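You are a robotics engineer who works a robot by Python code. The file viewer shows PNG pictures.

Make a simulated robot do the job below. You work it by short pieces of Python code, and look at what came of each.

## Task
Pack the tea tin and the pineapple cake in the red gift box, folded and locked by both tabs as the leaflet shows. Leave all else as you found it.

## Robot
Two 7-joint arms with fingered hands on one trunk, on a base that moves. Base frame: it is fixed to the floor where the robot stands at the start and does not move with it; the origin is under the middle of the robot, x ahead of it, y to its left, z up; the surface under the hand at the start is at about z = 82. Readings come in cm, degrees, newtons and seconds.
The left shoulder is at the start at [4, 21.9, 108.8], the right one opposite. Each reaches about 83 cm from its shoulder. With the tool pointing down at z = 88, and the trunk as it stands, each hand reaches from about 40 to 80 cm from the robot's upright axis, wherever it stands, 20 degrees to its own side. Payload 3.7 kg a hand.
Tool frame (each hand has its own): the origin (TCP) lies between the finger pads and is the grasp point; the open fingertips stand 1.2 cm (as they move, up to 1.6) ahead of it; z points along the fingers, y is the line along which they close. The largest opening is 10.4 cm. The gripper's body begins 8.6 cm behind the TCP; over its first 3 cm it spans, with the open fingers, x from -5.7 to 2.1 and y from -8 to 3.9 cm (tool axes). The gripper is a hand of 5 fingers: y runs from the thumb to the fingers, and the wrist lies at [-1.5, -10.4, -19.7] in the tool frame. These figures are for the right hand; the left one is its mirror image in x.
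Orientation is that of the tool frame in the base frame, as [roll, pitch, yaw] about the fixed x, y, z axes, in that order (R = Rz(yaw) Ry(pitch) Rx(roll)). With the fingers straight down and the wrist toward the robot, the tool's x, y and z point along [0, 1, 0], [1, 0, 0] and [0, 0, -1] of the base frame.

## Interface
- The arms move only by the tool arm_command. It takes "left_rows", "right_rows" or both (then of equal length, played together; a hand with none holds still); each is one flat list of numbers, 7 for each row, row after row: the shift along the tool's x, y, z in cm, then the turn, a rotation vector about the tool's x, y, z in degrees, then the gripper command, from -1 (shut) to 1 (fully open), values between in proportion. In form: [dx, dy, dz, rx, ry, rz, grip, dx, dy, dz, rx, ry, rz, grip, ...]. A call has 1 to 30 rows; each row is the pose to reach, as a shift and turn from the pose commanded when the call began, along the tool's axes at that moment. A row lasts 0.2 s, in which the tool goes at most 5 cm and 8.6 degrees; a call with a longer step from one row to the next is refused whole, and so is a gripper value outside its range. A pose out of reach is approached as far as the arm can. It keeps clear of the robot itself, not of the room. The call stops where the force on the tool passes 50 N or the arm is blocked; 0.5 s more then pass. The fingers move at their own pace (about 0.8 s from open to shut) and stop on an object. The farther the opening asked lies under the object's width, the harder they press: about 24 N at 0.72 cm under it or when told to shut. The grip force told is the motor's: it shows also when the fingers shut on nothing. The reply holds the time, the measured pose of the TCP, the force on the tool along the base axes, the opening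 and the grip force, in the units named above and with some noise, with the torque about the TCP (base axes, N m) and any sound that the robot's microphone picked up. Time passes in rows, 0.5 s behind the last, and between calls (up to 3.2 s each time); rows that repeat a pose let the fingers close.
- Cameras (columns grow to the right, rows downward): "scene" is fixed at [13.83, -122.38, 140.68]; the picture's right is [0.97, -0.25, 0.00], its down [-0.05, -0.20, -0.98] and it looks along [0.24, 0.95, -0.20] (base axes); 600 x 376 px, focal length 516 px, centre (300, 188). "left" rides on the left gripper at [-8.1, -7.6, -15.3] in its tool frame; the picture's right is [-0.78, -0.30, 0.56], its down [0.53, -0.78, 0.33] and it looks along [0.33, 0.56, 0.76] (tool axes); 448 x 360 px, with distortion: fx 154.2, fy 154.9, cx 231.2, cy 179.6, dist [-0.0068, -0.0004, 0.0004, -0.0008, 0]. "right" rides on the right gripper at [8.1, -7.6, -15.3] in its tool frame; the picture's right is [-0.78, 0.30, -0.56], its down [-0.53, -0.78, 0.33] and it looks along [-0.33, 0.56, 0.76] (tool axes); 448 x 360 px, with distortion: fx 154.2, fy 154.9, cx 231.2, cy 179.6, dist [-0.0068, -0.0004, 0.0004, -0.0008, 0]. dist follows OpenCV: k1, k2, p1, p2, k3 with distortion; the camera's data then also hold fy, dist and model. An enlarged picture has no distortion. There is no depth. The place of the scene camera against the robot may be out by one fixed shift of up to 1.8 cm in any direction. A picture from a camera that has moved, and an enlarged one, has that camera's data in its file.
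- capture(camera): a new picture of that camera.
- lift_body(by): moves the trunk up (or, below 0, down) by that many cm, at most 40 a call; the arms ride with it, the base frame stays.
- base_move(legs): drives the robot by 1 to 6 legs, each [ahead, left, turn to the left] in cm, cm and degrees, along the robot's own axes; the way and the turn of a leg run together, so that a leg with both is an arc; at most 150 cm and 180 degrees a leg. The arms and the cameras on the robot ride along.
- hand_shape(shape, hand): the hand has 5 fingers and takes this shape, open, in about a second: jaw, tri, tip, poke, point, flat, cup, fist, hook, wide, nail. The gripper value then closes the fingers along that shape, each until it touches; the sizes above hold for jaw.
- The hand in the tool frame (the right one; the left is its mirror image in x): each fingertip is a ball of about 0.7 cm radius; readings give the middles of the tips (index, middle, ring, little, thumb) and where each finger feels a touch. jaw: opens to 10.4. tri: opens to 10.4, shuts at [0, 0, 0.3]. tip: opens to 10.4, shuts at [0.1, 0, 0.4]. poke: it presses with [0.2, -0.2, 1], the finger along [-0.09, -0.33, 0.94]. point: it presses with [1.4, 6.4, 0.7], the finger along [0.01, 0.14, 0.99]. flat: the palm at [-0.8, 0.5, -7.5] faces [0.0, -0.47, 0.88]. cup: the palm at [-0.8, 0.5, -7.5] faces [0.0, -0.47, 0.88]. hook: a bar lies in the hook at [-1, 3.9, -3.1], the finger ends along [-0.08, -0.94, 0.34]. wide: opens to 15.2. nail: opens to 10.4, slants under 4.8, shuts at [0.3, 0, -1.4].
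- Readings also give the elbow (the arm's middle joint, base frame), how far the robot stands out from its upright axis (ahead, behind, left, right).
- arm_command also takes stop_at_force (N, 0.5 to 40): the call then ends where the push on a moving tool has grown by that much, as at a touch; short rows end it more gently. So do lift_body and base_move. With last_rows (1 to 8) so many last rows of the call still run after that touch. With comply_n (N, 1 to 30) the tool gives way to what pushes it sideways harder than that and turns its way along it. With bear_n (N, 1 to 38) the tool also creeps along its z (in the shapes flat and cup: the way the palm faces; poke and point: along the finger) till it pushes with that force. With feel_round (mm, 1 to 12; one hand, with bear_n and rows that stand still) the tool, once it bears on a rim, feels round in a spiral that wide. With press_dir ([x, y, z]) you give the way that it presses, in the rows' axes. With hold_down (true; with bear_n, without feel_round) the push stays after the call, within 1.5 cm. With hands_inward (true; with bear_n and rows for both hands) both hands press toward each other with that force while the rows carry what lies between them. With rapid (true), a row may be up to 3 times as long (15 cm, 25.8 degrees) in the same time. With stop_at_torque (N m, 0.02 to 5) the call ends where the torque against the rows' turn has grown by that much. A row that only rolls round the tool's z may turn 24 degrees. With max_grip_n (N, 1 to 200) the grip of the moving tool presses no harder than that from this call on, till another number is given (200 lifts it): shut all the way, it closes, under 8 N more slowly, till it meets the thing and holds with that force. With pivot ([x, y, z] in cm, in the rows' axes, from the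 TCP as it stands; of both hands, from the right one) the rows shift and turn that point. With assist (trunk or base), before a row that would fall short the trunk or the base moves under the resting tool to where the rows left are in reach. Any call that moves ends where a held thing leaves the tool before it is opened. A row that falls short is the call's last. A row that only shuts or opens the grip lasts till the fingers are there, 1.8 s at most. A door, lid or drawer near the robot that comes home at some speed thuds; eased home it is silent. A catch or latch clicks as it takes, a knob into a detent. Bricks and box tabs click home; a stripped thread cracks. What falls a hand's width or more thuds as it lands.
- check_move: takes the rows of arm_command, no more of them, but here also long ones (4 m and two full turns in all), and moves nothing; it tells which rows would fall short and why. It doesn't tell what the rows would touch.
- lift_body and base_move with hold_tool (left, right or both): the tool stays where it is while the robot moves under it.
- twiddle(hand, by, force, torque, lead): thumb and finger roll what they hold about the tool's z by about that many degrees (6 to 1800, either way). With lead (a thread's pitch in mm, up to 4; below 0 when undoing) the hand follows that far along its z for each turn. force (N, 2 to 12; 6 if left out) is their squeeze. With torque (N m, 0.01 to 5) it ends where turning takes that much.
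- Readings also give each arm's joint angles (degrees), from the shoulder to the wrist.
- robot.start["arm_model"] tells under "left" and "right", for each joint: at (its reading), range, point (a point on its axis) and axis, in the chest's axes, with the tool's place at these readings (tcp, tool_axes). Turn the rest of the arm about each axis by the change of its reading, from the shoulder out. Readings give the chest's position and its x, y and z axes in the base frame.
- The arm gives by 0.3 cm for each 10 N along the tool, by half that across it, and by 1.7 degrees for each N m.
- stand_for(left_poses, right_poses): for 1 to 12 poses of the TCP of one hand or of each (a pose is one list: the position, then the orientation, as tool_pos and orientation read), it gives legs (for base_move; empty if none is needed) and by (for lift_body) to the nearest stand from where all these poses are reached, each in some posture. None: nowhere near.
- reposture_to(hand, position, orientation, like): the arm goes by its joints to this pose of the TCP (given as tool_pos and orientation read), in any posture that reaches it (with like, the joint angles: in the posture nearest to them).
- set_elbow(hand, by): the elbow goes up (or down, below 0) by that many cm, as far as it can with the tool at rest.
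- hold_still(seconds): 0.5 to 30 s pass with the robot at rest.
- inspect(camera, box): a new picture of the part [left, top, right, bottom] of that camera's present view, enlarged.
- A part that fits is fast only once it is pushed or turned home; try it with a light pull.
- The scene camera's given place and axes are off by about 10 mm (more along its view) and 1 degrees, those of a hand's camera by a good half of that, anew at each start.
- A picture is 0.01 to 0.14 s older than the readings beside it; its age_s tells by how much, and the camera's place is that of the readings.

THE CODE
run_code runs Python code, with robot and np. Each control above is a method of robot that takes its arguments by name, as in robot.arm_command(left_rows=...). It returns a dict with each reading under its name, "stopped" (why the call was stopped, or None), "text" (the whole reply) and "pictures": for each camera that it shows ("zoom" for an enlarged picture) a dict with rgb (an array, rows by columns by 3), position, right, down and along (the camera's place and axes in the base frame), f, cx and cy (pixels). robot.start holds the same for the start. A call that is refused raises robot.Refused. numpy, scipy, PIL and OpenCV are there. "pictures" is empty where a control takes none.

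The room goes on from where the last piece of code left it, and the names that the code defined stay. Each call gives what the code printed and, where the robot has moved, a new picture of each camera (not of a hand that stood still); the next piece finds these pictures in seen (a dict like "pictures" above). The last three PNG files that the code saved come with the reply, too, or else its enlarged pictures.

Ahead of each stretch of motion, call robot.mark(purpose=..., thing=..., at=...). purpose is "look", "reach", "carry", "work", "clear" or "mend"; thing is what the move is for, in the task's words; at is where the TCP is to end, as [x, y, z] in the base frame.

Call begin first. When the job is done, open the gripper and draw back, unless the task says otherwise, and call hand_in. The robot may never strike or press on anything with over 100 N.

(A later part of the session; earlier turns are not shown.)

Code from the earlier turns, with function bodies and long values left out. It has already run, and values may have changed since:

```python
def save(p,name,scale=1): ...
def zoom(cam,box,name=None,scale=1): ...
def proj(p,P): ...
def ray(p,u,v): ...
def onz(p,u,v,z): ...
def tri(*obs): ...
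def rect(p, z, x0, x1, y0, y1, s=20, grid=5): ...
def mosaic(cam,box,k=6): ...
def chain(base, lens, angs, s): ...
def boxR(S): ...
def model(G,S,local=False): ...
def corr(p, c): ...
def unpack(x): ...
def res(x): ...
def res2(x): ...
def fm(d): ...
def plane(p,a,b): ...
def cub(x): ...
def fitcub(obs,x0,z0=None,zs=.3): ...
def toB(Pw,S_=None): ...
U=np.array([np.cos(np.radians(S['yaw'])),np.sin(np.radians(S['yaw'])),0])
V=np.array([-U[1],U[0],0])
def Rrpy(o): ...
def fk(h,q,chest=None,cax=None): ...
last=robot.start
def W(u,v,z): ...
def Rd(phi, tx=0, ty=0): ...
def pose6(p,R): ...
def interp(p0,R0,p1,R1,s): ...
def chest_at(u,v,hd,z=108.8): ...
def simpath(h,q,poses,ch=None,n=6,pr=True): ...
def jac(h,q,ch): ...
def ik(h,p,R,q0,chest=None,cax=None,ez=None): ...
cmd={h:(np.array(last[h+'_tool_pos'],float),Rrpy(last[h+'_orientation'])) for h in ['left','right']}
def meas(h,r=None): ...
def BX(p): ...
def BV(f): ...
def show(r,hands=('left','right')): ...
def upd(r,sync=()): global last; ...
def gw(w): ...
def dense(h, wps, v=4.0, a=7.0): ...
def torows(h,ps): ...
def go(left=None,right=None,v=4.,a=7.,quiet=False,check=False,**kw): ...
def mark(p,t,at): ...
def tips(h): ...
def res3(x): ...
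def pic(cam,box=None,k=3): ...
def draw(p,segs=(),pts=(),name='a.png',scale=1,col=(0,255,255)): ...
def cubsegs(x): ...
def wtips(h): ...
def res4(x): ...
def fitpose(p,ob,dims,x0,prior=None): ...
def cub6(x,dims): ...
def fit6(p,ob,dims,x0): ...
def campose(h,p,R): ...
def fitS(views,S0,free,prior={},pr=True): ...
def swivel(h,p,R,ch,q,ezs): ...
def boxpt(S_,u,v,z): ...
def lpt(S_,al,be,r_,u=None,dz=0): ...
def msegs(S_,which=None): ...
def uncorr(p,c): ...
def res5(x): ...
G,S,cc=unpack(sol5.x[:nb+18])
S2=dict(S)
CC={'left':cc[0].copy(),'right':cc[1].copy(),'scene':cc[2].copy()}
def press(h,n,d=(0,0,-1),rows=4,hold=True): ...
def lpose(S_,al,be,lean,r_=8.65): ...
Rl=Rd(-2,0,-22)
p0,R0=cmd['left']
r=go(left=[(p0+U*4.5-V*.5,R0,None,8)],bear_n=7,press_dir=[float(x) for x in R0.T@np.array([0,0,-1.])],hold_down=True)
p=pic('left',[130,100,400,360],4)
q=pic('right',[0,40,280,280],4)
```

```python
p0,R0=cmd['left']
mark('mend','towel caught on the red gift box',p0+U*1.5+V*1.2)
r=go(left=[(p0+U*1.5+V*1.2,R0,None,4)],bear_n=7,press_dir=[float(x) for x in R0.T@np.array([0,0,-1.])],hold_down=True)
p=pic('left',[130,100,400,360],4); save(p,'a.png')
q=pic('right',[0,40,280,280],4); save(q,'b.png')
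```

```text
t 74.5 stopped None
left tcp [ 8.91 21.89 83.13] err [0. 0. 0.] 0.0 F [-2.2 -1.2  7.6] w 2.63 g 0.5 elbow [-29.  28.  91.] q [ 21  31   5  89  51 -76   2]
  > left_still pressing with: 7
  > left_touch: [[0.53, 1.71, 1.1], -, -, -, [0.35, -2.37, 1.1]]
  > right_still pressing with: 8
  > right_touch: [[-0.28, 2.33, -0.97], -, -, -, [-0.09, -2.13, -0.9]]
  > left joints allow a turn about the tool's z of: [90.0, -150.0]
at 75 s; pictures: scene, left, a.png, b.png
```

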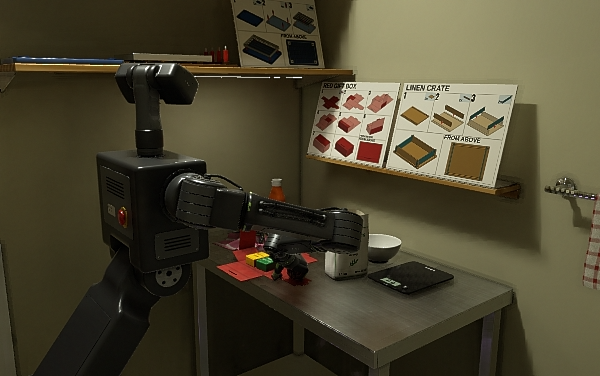

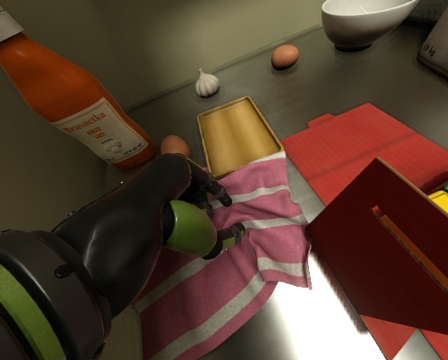

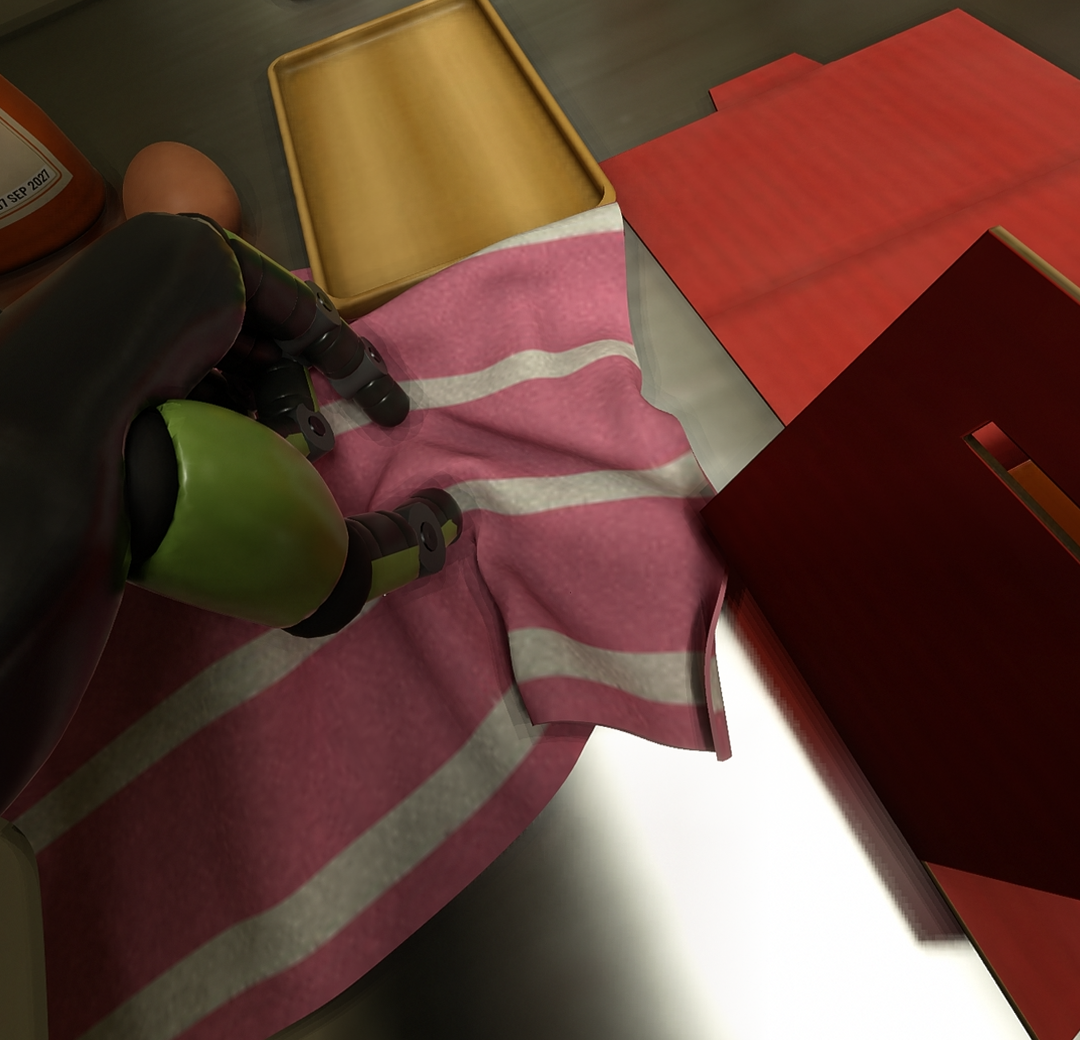

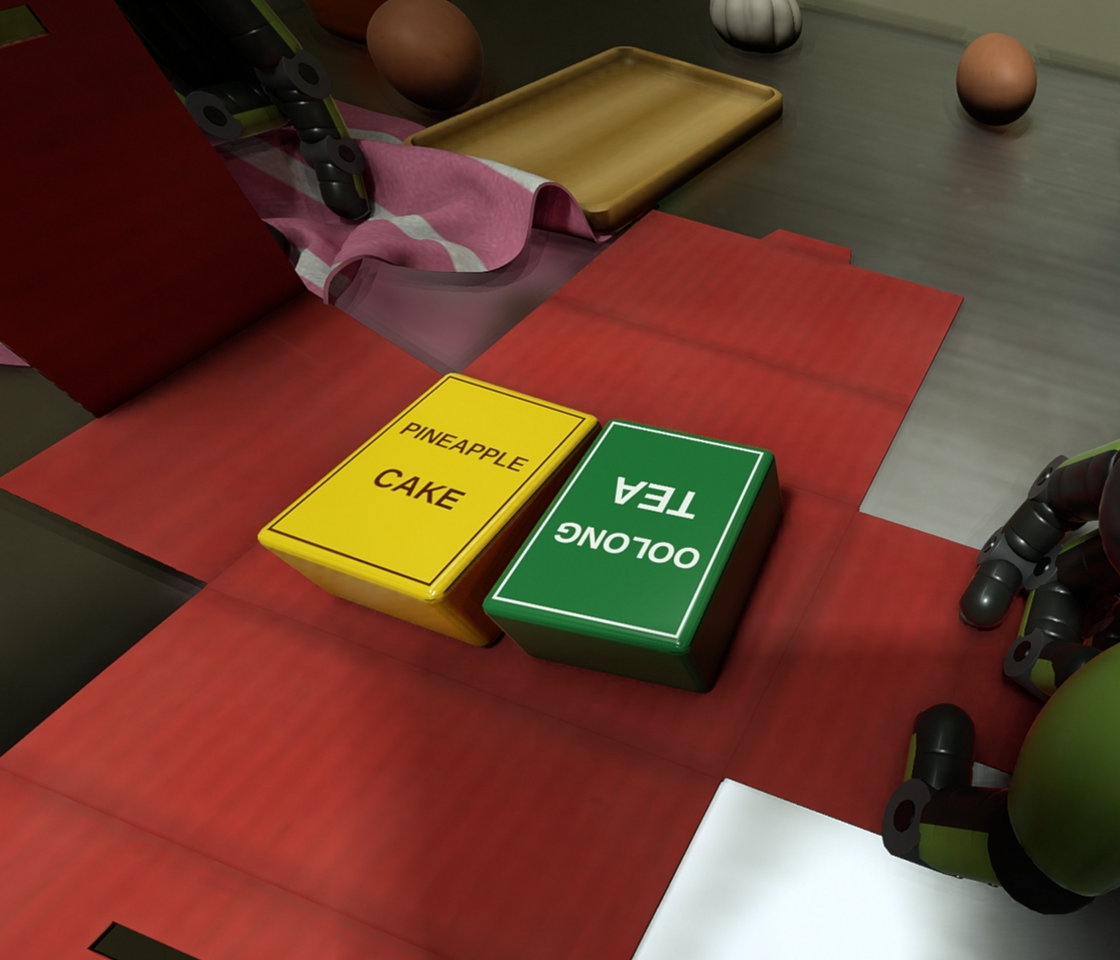

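```python
zoom('right',[45,85,125,149],'a.png',2)
zoom('left',[270,185,350,249],'b.png',2)
MS5=pic('scene',[215,215,305,276],6); save(MS5,'c.png',2)
```

```text
at 75 s; pictures: a.png, b.png, c.png
```

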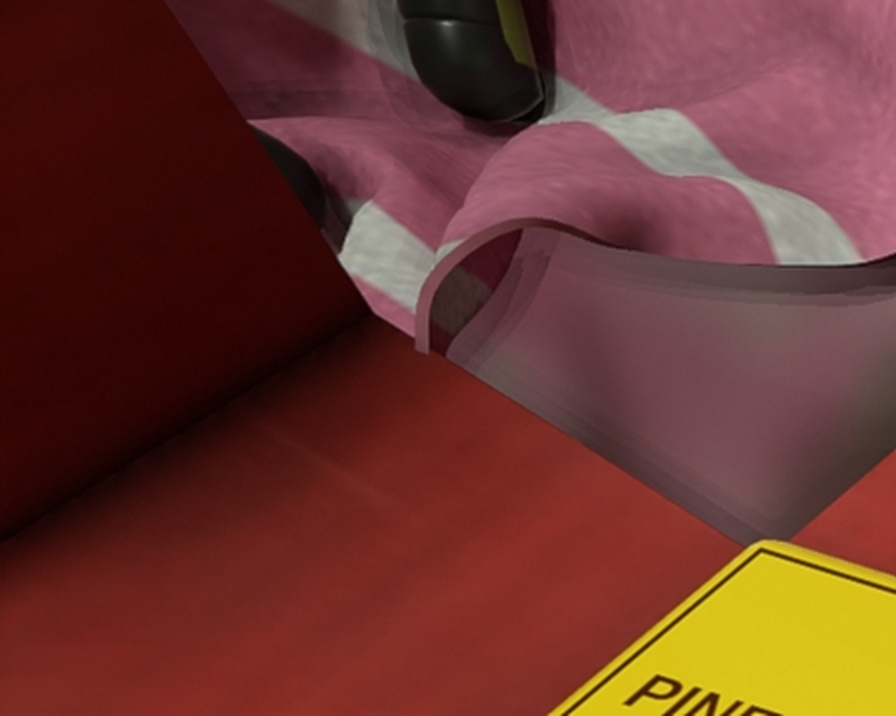

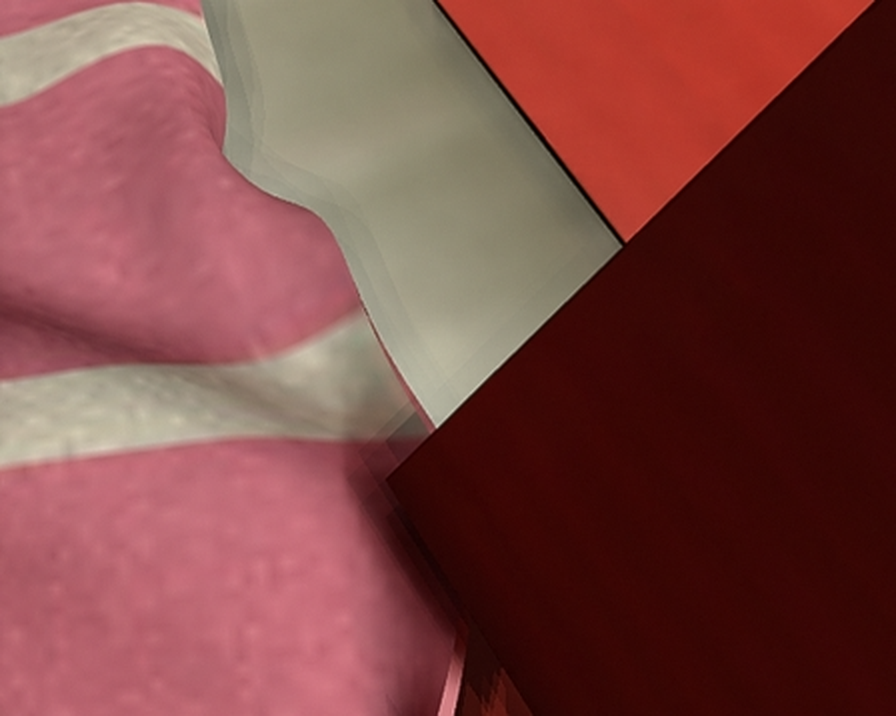

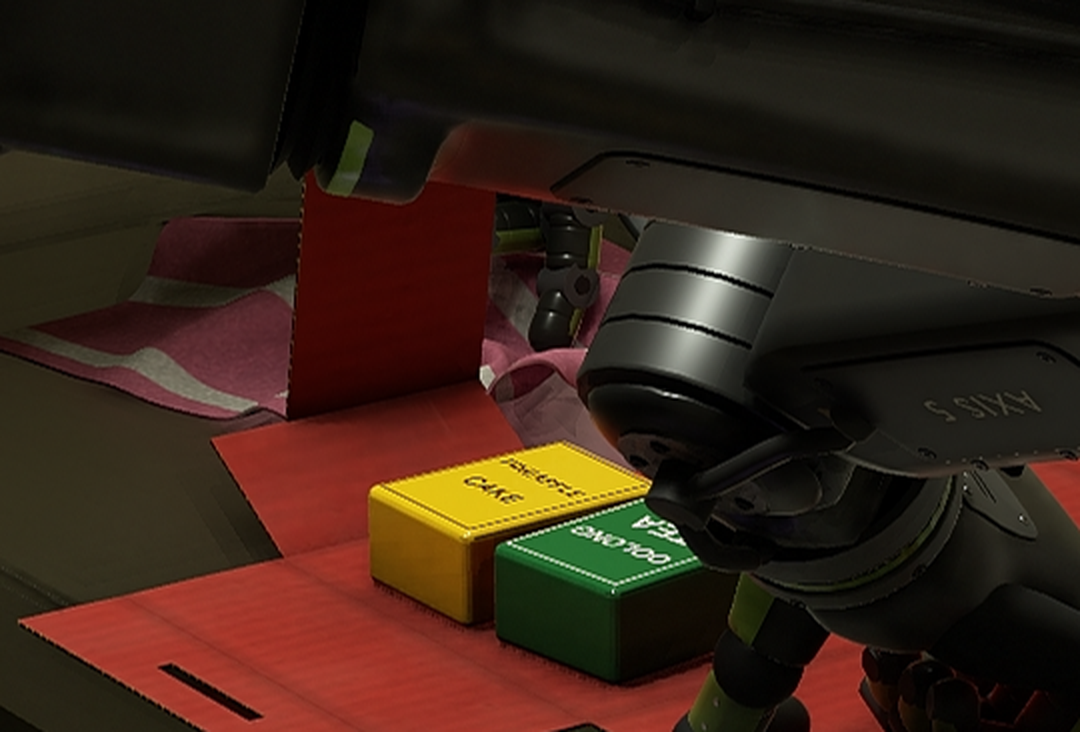

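```python
p0,R0=cmd['left']
mark('mend','towel caught on the red gift box',p0+U*1.1+V*1.2)
r=go(left=[(p0+U*1.1+V*1.2,R0,None,4)],bear_n=7,press_dir=[float(x) for x in R0.T@np.array([0,0,-1.])],hold_down=True)
p=pic('left',[130,100,400,360],3); save(p,'a.png')
q=pic('right',[0,40,280,280],4); save(q,'b.png')
```

```text
t 75.8 stopped None
left tcp [10.   22.99 83.18] err [0. 0. 0.] 0.0 F [-2.3 -2.5  8.4] w 2.63 g 0.5 elbow [-28.  28.  92.] q [ 23  31   5  85  52 -76   0]
  > left_still pressing with: 7
  > left_touch: [[0.49, 1.71, 1.03], -, -, -, [0.26, -2.21, 1.03]]
  > right_still pressing with: 8
  > right_touch: [[-0.22, 2.34, -1.04], -, -, -, [-0.12, -2.25, -0.93]]
  > left joints allow a turn about the tool's z of: [80.0, -90.0]
at 76 s; pictures: scene, left, a.png, b.png
```

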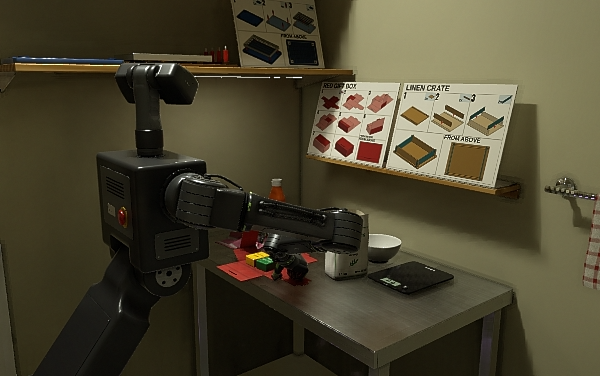

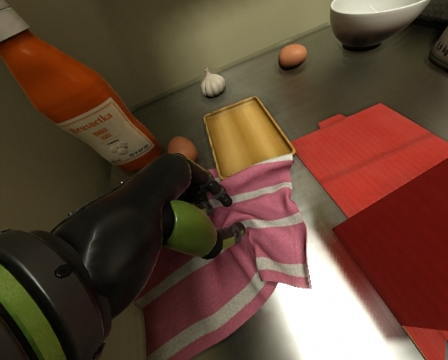

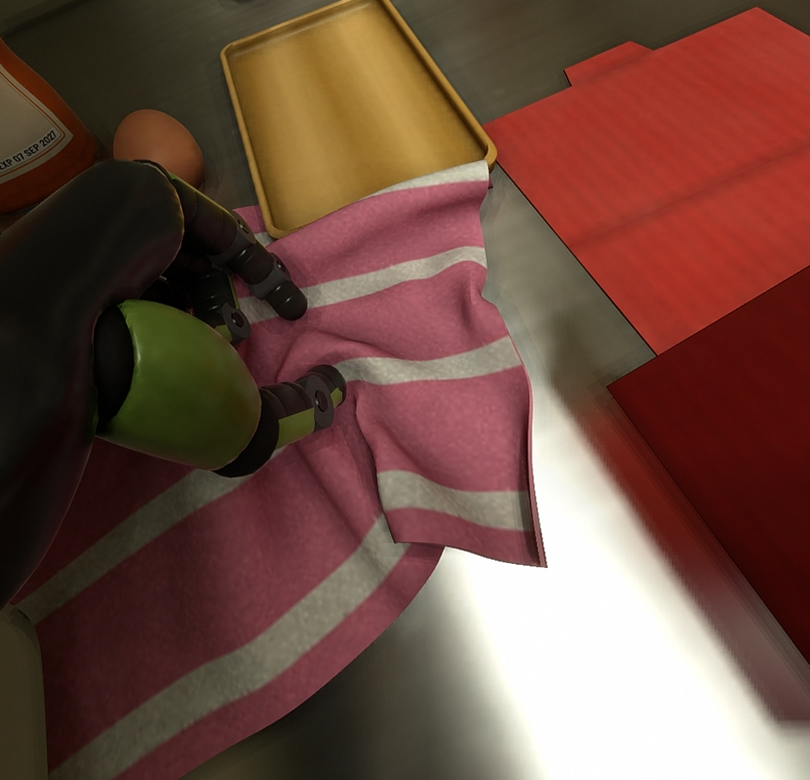

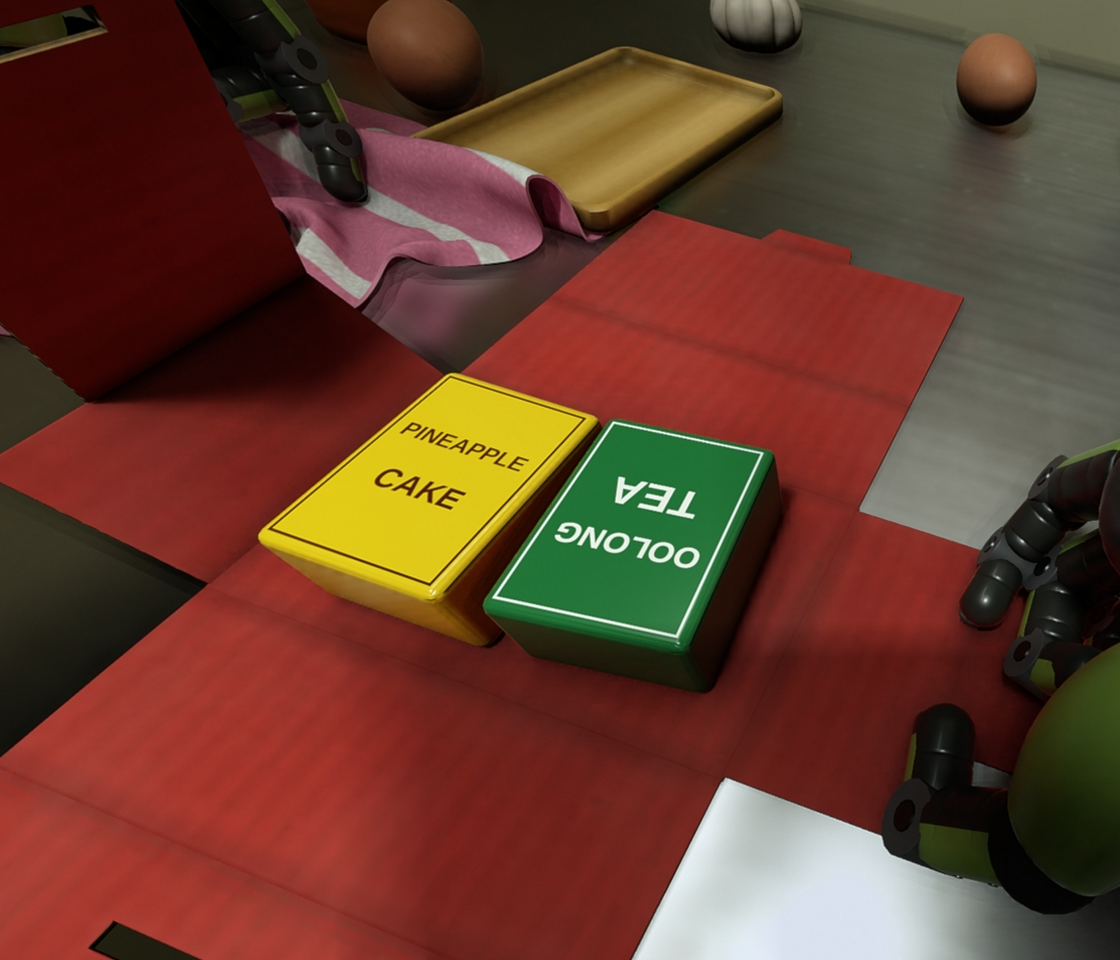

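```python
p0,R0=cmd['left']
mark('mend','towel',W(1.8,20.3,83.2))
r=go(left=[(W(1.8,20.3,p0[2]),R0,None,10)],bear_n=7,press_dir=[float(x) for x in R0.T@np.array([0,0,-1.])])
p0,R0=cmd['left']
mark('clear','towel',W(1,21,97))
go(left=[(W(1.8,20.6,86),R0),(W(1,20,97.5),Rd(-2,0,-15))])
p=pic('left',[130,100,448,360],4); save(p,'a.png')
MS5=pic('scene',[205,215,335,296],6); save(MS5,'c.png',1.8)
```

```text
t 78.2 stopped None
left tcp [ 2.05 20.53 83.15] err [0. 0. 0.] 0.0 F [2.  0.8 6.8] w 2.62 g 0.8 elbow [-36.  28.  90.] q [  6  32  11 107  52 -78   8]
  > left_touch: [[0.53, 2.02, 1.07], -, -, -, [0.49, -1.92, 1.1]]
  > right_still pressing with: 8
  > right_touch: [[-0.32, 2.3, -0.94], -, -, -, [-0.13, -2.29, -0.91]]
  > left joints allow a turn about the tool's z of: [170.0, -70.0]
t 79.5 stopped None
left tcp [ 0.84 20.01 96.91] err [-0.16  0.01 -0.59] 0.5 F [-0.1 -0.6 -0.7] w 3.16 g 0.2 elbow [-29.  33.  95.] q [ 23  41   7 119  56 -99  24]
  > right_still pressing with: 8
  > right_touch: [[-0.31, 2.28, -1.0], -, -, -, [-0.03, -2.29, -0.97]]
  > left joints allow a turn about the tool's z of: [190.0, -140.0]
at 79 s; pictures: scene, left, a.png, c.png
```

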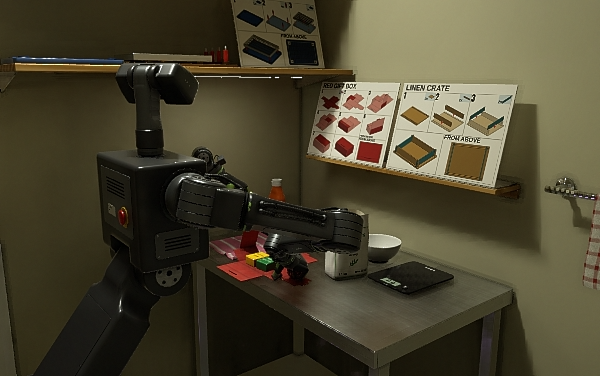

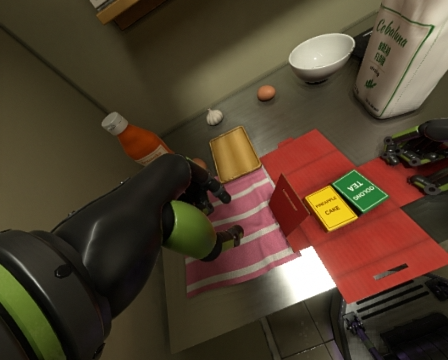

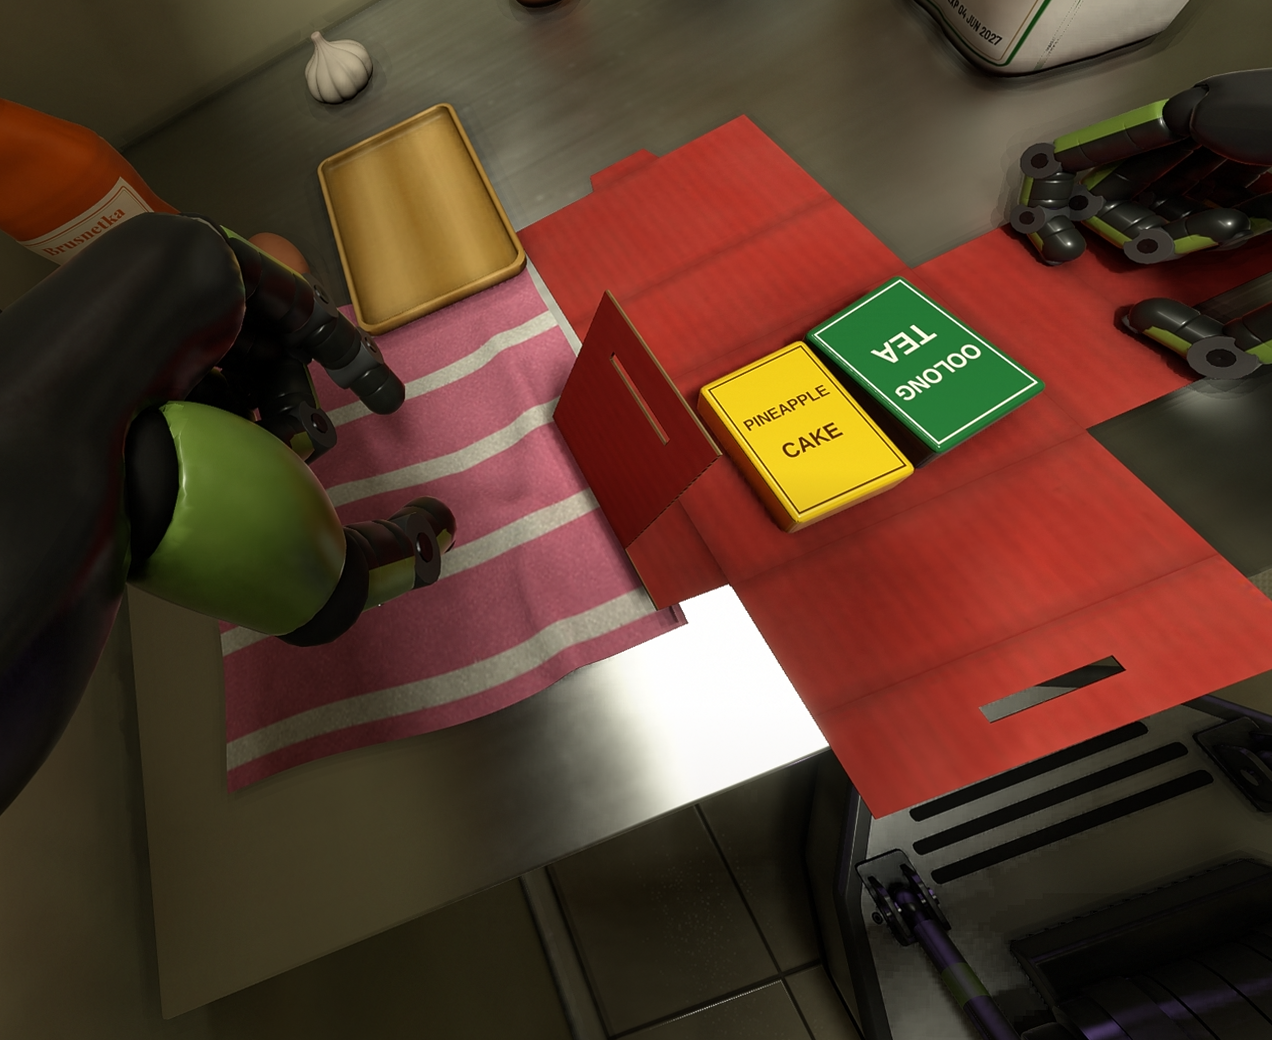

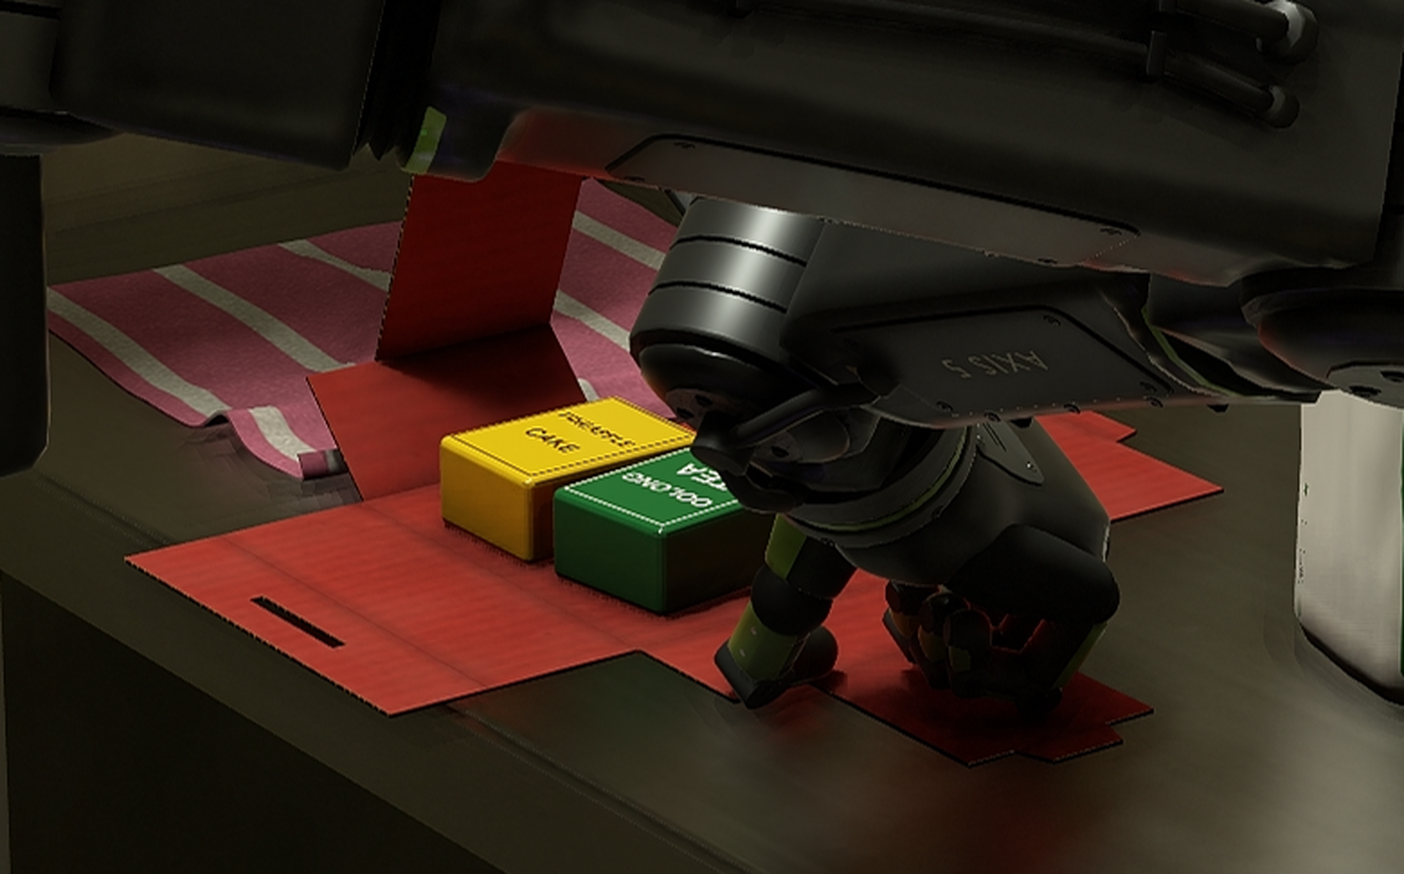

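```python
S3=fitS([(p,dict(LidR=(744,114),FBR=(914,269),FFR=(1087,430),FFL=(731,585),LipL=(875,819),LWF=(657,610),LWN=(628,547),LFF=(722,455),LFB=(611,291),LWB=(555,415),FS0L=(978,708),FS1L=(990,723),FS0R=(1114,655),FS1R=(1125,670)),1.5),
 (MS5,{k:(u/1.8,v/1.8) for k,(u,v) in dict(LipL=(125,556),LipR=(387,713),FFL=(361,501),FFR=(638,650),RFF=(969,763),RFB=(1153,708),LidR=(1223,488),LWF=(310,378)).items()},1)],dict(S2,lw=50,lf=60),['x','y','z','yaw','lw','lf','roll','pitch'],dict(roll=(0,.3),pitch=(0,.3)))
P3=model(G,S3)
for k in ['FBL','FBR','FFR','FFL','LidL','RFF','RFB','RTbF','RTbB','RTtF','RTtB']: print(k,BX(P3[k]).round(2),end='; ')
za=corr(zoom('left',[374,128,448,200],'a.png',2.4),CC['left'])
zb=corr(zoom('right',[210,150,300,270],'b.png',2.4),CC['right'])
zc=corr(zoom('scene',[262,254,312,286],'c.png',2),CC['scene'])
print(last['right_fingertips'])
```

```text
x=40.79 y=35.31 z=82.34 yaw=23.04 lw=43.51 lf=67.40 roll=0.02 pitch=-0.09 | centre [-0.59  4.   82.34] turn -0.4 rms 1.0 max 3.1
FBL [ 3.94 11.57 82.35]; FBR [ 3.82 -3.64 82.35]; FFR [-5.11 -3.57 82.33]; FFL [-4.99 11.64 82.34]; LidL [16.74 11.47 82.36]; RFF [ -2.74 -15.93  82.51]; RFB [  3.73 -15.98  82.52]; RTbF [ -1.1  -15.94  82.52]; RTbB [  2.09 -15.97  82.52]; RTtF [ -0.71 -17.1   82.53]; RTtB [  1.68 -17.12  82.54]; [[0.28, 2.05, -1.64], [-0.96, -0.45, -4.87], [-2.49, -0.63, -5.7], [-3.6, -0.83, -6.33], [0.27, -2.11, -1.59]]
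at 79 s; pictures: a.png, b.png, c.png
```

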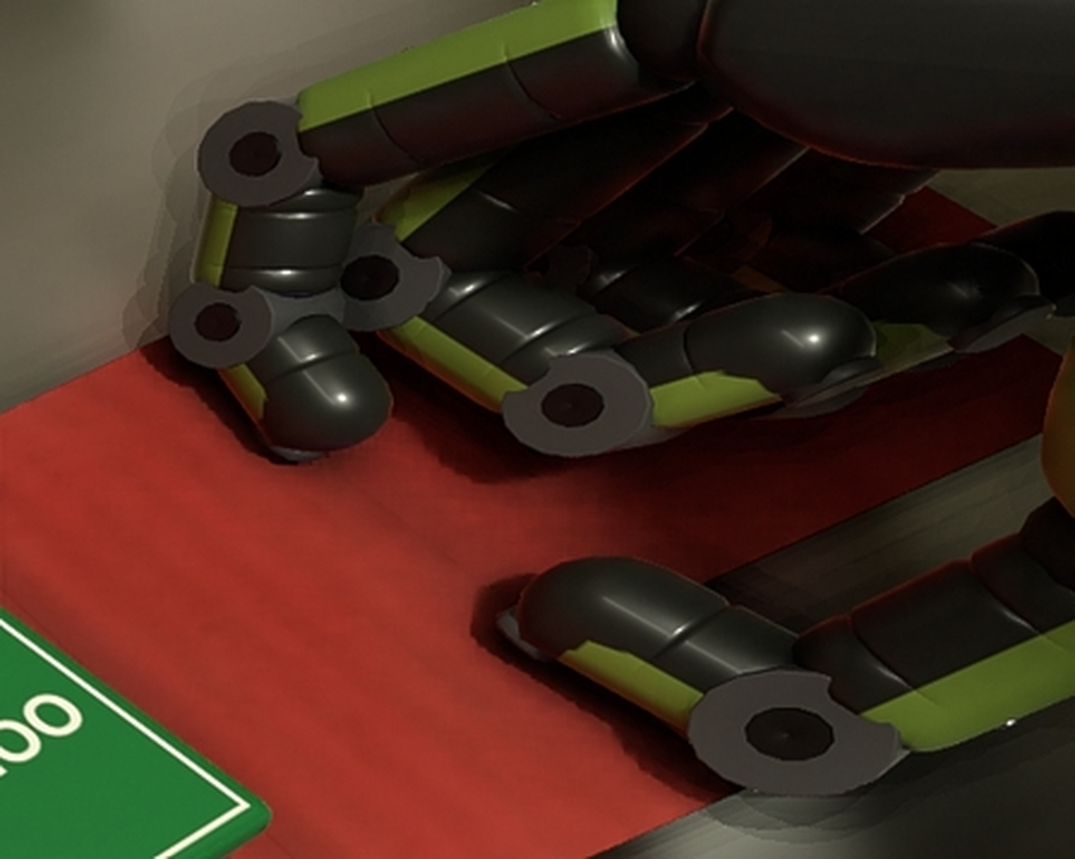

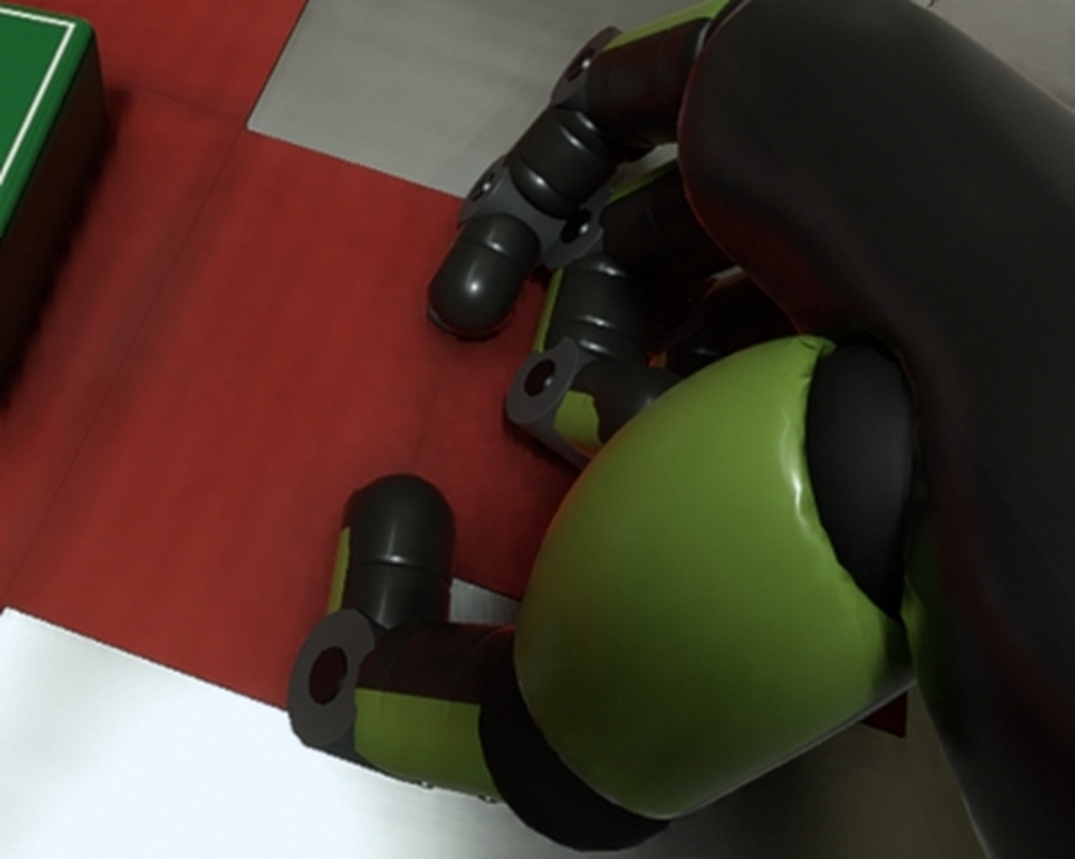

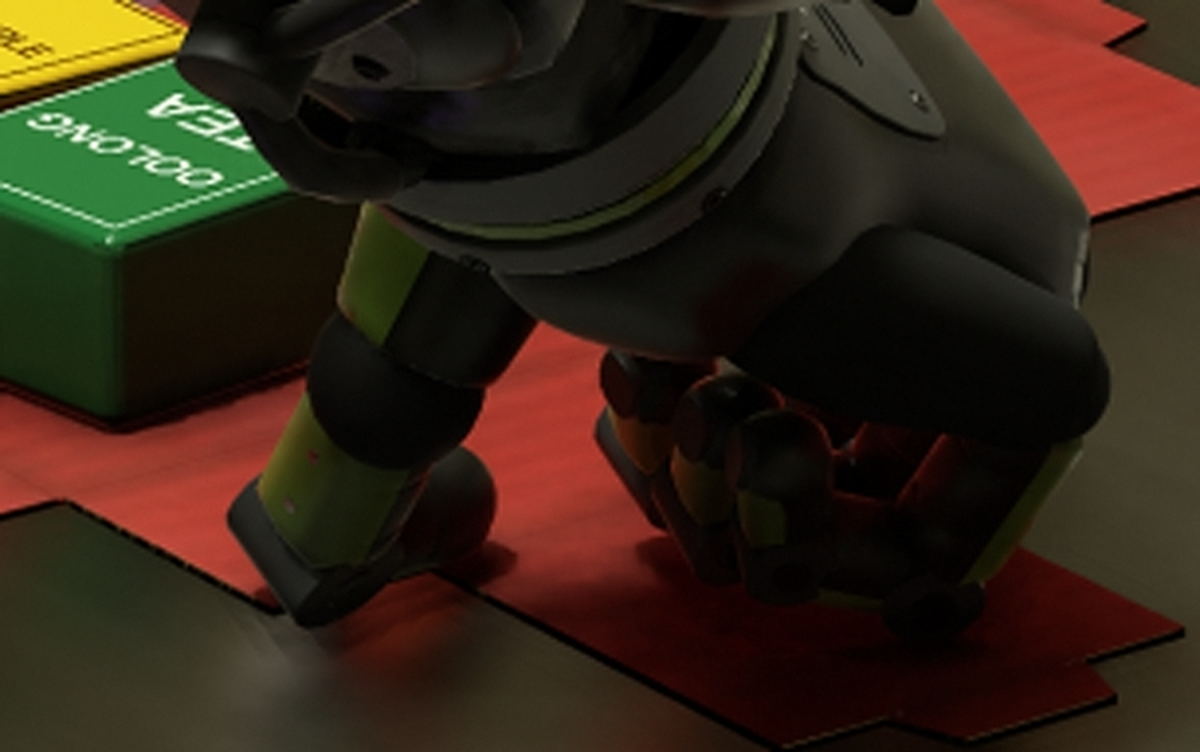

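```python
pR,RR=meas('right')
def intool(X): return (RR.T@(X-pR)).round(2)
for nm,a,b in [('thumb IP disc',(790,733),(328,674)),('index DIP disc',(218,320),(484,187)),('index PIP disc',(255,153),(583,64)),('middle DIP disc',(572,404),(540,377)),('middle PIP',(368,276),(577,229)),('thumb ball',(588,615),(400,527)),('index ball',(325,392),(473,292))]:
    X,e=tri((za,a[0]/2.4,a[1]/2.4),(zb,b[0]/2.4,b[1]/2.4)); print(nm,intool(X),e)
def onplane(p,u,v,x):
    o,d=ray(p,u,v); n=RR[:,0]; return o+d*((x-(o-pR)@n)/(d@n))
for nm,a,x in [('nail tip',(497,617),.3),('nail root',(560,660),.5),('ball front',(520,610),.27),('IP rim',(745,790),1.),('IP rim2',(692,735),1.),('idx nail',(300,461),.3)]: print(nm,intool(onplane(za,a[0]/2.4,a[1]/2.4,x)))
Rn=Rd(80,0,0)
simpath('right',np.array(last['right_joint angles']),[(W(0,-11,85),Rd(15,0,20)),(W(.9,-15.3,83),Rn),(W(.9,-12.5,82),Rn)])
go(right=[(W(0,-11,85),Rd(15,0,20)),(W(.9,-15.3,83),Rn),(W(.9,-15.3,81.5),Rn)],check=True)
go(left=[(W(0,6,98),Rd(0,0,-15)),(W(-.5,1.5,90),Rd(0,0,-15)),(W(-.5,1,86),Rd(0,0,-15))],check=True)
```

```text
thumb IP disc [ 0.84 -4.28 -2.19] [0.03, 0.03]
index DIP disc [ 0.67  3.85 -1.93] [0.01, 0.01]
index PIP disc [ 0.87  5.29 -4.05] [0.02, 0.02]
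middle DIP disc [-0.37  0.41 -3.3 ] [0.01, 0.01]
middle PIP [-0.55  3.34 -3.07] [0.02, 0.02]
thumb ball [ 0.09 -1.93 -1.58] [0.0, 0.0]
index ball [ 0.12  2.2  -1.75] [0.11, 0.11]
nail tip [ 0.3  -1.42 -0.95]
nail root [ 0.5  -2.28 -1.1 ]
ball front [ 0.27 -1.48 -1.19]
IP rim [ 1.   -4.61 -1.44]
IP rim2 [ 1.   -3.8  -1.57]
idx nail [ 0.3   1.68 -0.97]
[  94.   30. -121.  114. -146.   41.  -73.] err 0.0 elbow [-12. -47. 117.] wrist [ -8. -21. 103.] max v -47
[ 112.   16. -146.   97. -163.  -14.  -99.] err 4.5 elbow [-11. -40. 126.] wrist [  1. -24. 104.] max v -40
[ 109.   12. -146.   95. -163.  -12.  -97.] err 2.78 elbow [-10. -38. 125.] wrist [  0. -21. 103.] max v -38
14 rows right hand would fall short: row 11, 12, 13, 14 (row 11: joint 3 at its end (1 is at the shoulder); short by 0.5 cm and 6.0 degrees; another posture of the arm reaches the last pose; with assist the robot looks for a place from which the rows are in reach)
right fingertips at the last pose, as now bent (base frame): [[49.2, 19.8, 82.5], [50.9, 17.8, 85.7], [52.5, 17.8, 86.6], [53.6, 18.0, 87.2], [50.0, 15.8, 82.5]]
9 rows every row is in reach
left fingertips at the last pose, as now bent (base frame): [[43.8, 33.3, 85.3], [40.7, 34.3, 90.0], [39.7, 35.9, 90.4], [39.1, 37.1, 90.7], [39.7, 31.6, 85.5]]
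at 79 s; pictures: scene
```

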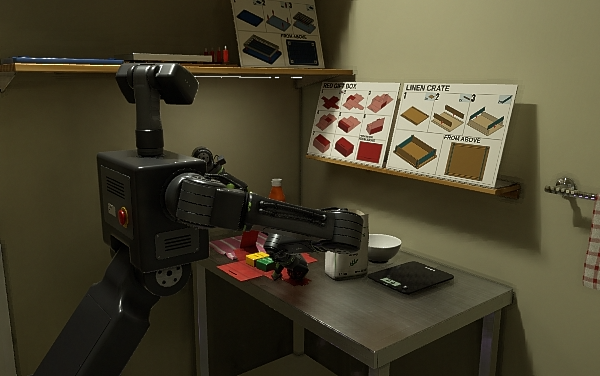

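```python
for ph in (45,55,65):
    Rn=Rd(ph,0,0); print(ph)
    go(right=[(W(0,-11,85),Rd(12,0,20)),(W(.3,-16,83),Rn),(W(.3,-16,81.3),Rn),(W(1,-12.5,82),Rn)],check=True)
    simpath('right',np.array(last['right_joint angles']),[(W(0,-11,85),Rd(12,0,20)),(W(.3,-16,81.3),Rn),(W(1,-12.5,82),Rn)])
```

```text
45
11 rows every row is in reach
right fingertips at the last pose, as now bent (base frame): [[49.4, 22.5, 83.0], [49.6, 19.9, 86.2], [51.0, 19.0, 87.1], [51.9, 18.5, 87.7], [47.8, 18.7, 83.0]]
[  92.   30. -119.  115. -147.   45.  -71.] err 0.0 elbow [-12. -47. 116.] wrist [ -9. -21. 103.] max v -46
[ 102.   26. -137.  110. -146.   26. -100.] err 0.0 elbow [-11. -45. 121.] wrist [ -6. -24. 101.] max v -45
[ 103.   20. -135.  107. -142.   27.  -99.] err 0.01 elbow [-10. -42. 121.] wrist [ -5. -21. 102.] max v -42
55
12 rows every row is in reach
right fingertips at the last pose, as now bent (base frame): [[49.1, 22.6, 83.0], [49.7, 20.0, 86.2], [51.2, 19.4, 87.1], [52.3, 19.1, 87.7], [48.1, 18.6, 83.0]]
[  92.   30. -119.  115. -147.   45.  -71.] err 0.0 elbow [-12. -47. 116.] wrist [ -9. -21. 103.] max v -46
[ 105.   24. -142.  107. -145.   15. -107.] err 0.0 elbow [-11. -44. 122.] wrist [ -4. -25. 101.] max v -44
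[ 106.   18. -140.  104. -141.   15. -105.] err 0.01 elbow [-10. -41. 123.] wrist [ -4. -22. 102.] max v -41
65
14 rows every row is in reach
right fingertips at the last pose, as now bent (base frame): [[48.7, 22.6, 83.0], [49.8, 20.1, 86.2], [51.4, 19.8, 87.1], [52.5, 19.7, 87.7], [48.5, 18.5, 83.0]]
[  92.   30. -119.  115. -147.   45.  -71.] err 0.0 elbow [-12. -47. 116.] wrist [ -9. -21. 103.] max v -46
[ 108.   21. -146.  104. -132.    4. -125.] err 0.05 elbow [-11. -43. 124.] wrist [ -3. -26. 101.] max v -43
[ 108.   15. -145.  101. -129.    4. -122.] err 0.01 elbow [-10. -39. 124.] wrist [ -2. -22. 102.] max v -39
at 79 s; pictures: scene
```

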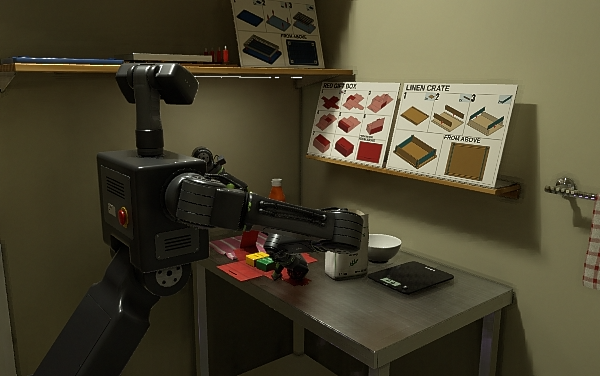

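```python
Rn=Rd(52,-3,0); tb=np.array([.2,-2.9,-1.45])
def thumb_at(u,v,z): return W(u,v,z)-Rn@tb
Rl=Rd(0,0,-15); ph=W(-.6,1.3,86.3)
p0,R0=cmd['right']
mark('reach','right tab of the red gift box',thumb_at(.1,-18.3,82.9))
go(right=[(p0+[0,0,1.5],R0,gw(4.2)),(W(.3,-11.5,84),Rd(14,0,20)),(thumb_at(.1,-18.4,84.6),Rd(46,-3,2)),(thumb_at(.1,-18.3,83.5),Rn)],
   left=[(W(0.5,13,98),Rl,None,3),(W(0,5,97),Rl,gw(2.6),3),(W(-.5,1.6,90),Rl,None,3),(ph,Rl,None,3)])
mark('work','floor of the red gift box',ph)
press('left',7)
print(last['right_fingertips'],tips('right').round(2))
p=pic('left',[330,90,448,220],6); draw(p,msegs(S3),wtips('right'),scale=1.5)
q=pic('right',[170,160,330,300],6); draw(q,msegs(S3),wtips('right'),'b.png')
MS5=pic('scene',[265,240,335,296],6); draw(MS5,msegs(S3),wtips('right'),'c.png',2.5)
```

```text
t 83.1 stopped None
left tcp [-0.97  1.21 86.03] err [-0.37 -0.09 -0.27] 0.7 F [-0.6  0.1  1.8] w 2.38 g 1.7 elbow [-29.  27.  91.] q [ 21  31 -31 126  26 -86  51]
right tcp [  1.96 -16.36  81.71] err [-0.13 -0.28 -0.49] 0.7 F [ 0.1 -0.1 -0.8] w 4.16 g 0.1 elbow [-13. -49. 117.] q [  95   34 -126  107 -132   24 -130]
  > left_touch: [-, -, -, -, [0.42, -1.75, 1.04]]
  > left joints allow a turn about the tool's z of: [230.0, -40.0]
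  > right joints allow a turn about the tool's z of: [350.0, -10.0]
t 84.2 stopped None
left tcp [-0.85  1.23 86.15] err [0. 0. 0.] 0.0 F [0.1 0.4 8.2] w 2.38 g 0.2 elbow [-29.  27.  91.] q [ 21  31 -31 126  25 -86  51]
  > left_mean force: [-0.39, 0.07, 5.99]
  > left_still pressing with: 7
  > left_touch: [[0.53, 1.76, 1.11], -, -, -, [0.49, -1.91, 1.12]]
  > right_mean force: [0.11, -0.07, -0.24]
  > left joints allow a turn about the tool's z of: [230.0, -40.0]
[[0.01, 2.83, -1.3], [-0.83, -0.47, -4.73], [-2.5, -0.7, -5.47], [-3.63, -0.84, -6.19], [0.25, -2.89, -1.43]] [[  3.58 -14.27  83.27]
 [  2.1  -17.5   86.54]
 [  3.25 -18.75  87.27]
 [  4.02 -19.59  87.98]
 [ -0.16 -18.6   83.13]]
at 84 s; pictures: scene, right, left, a.png, b.png, c.png
```

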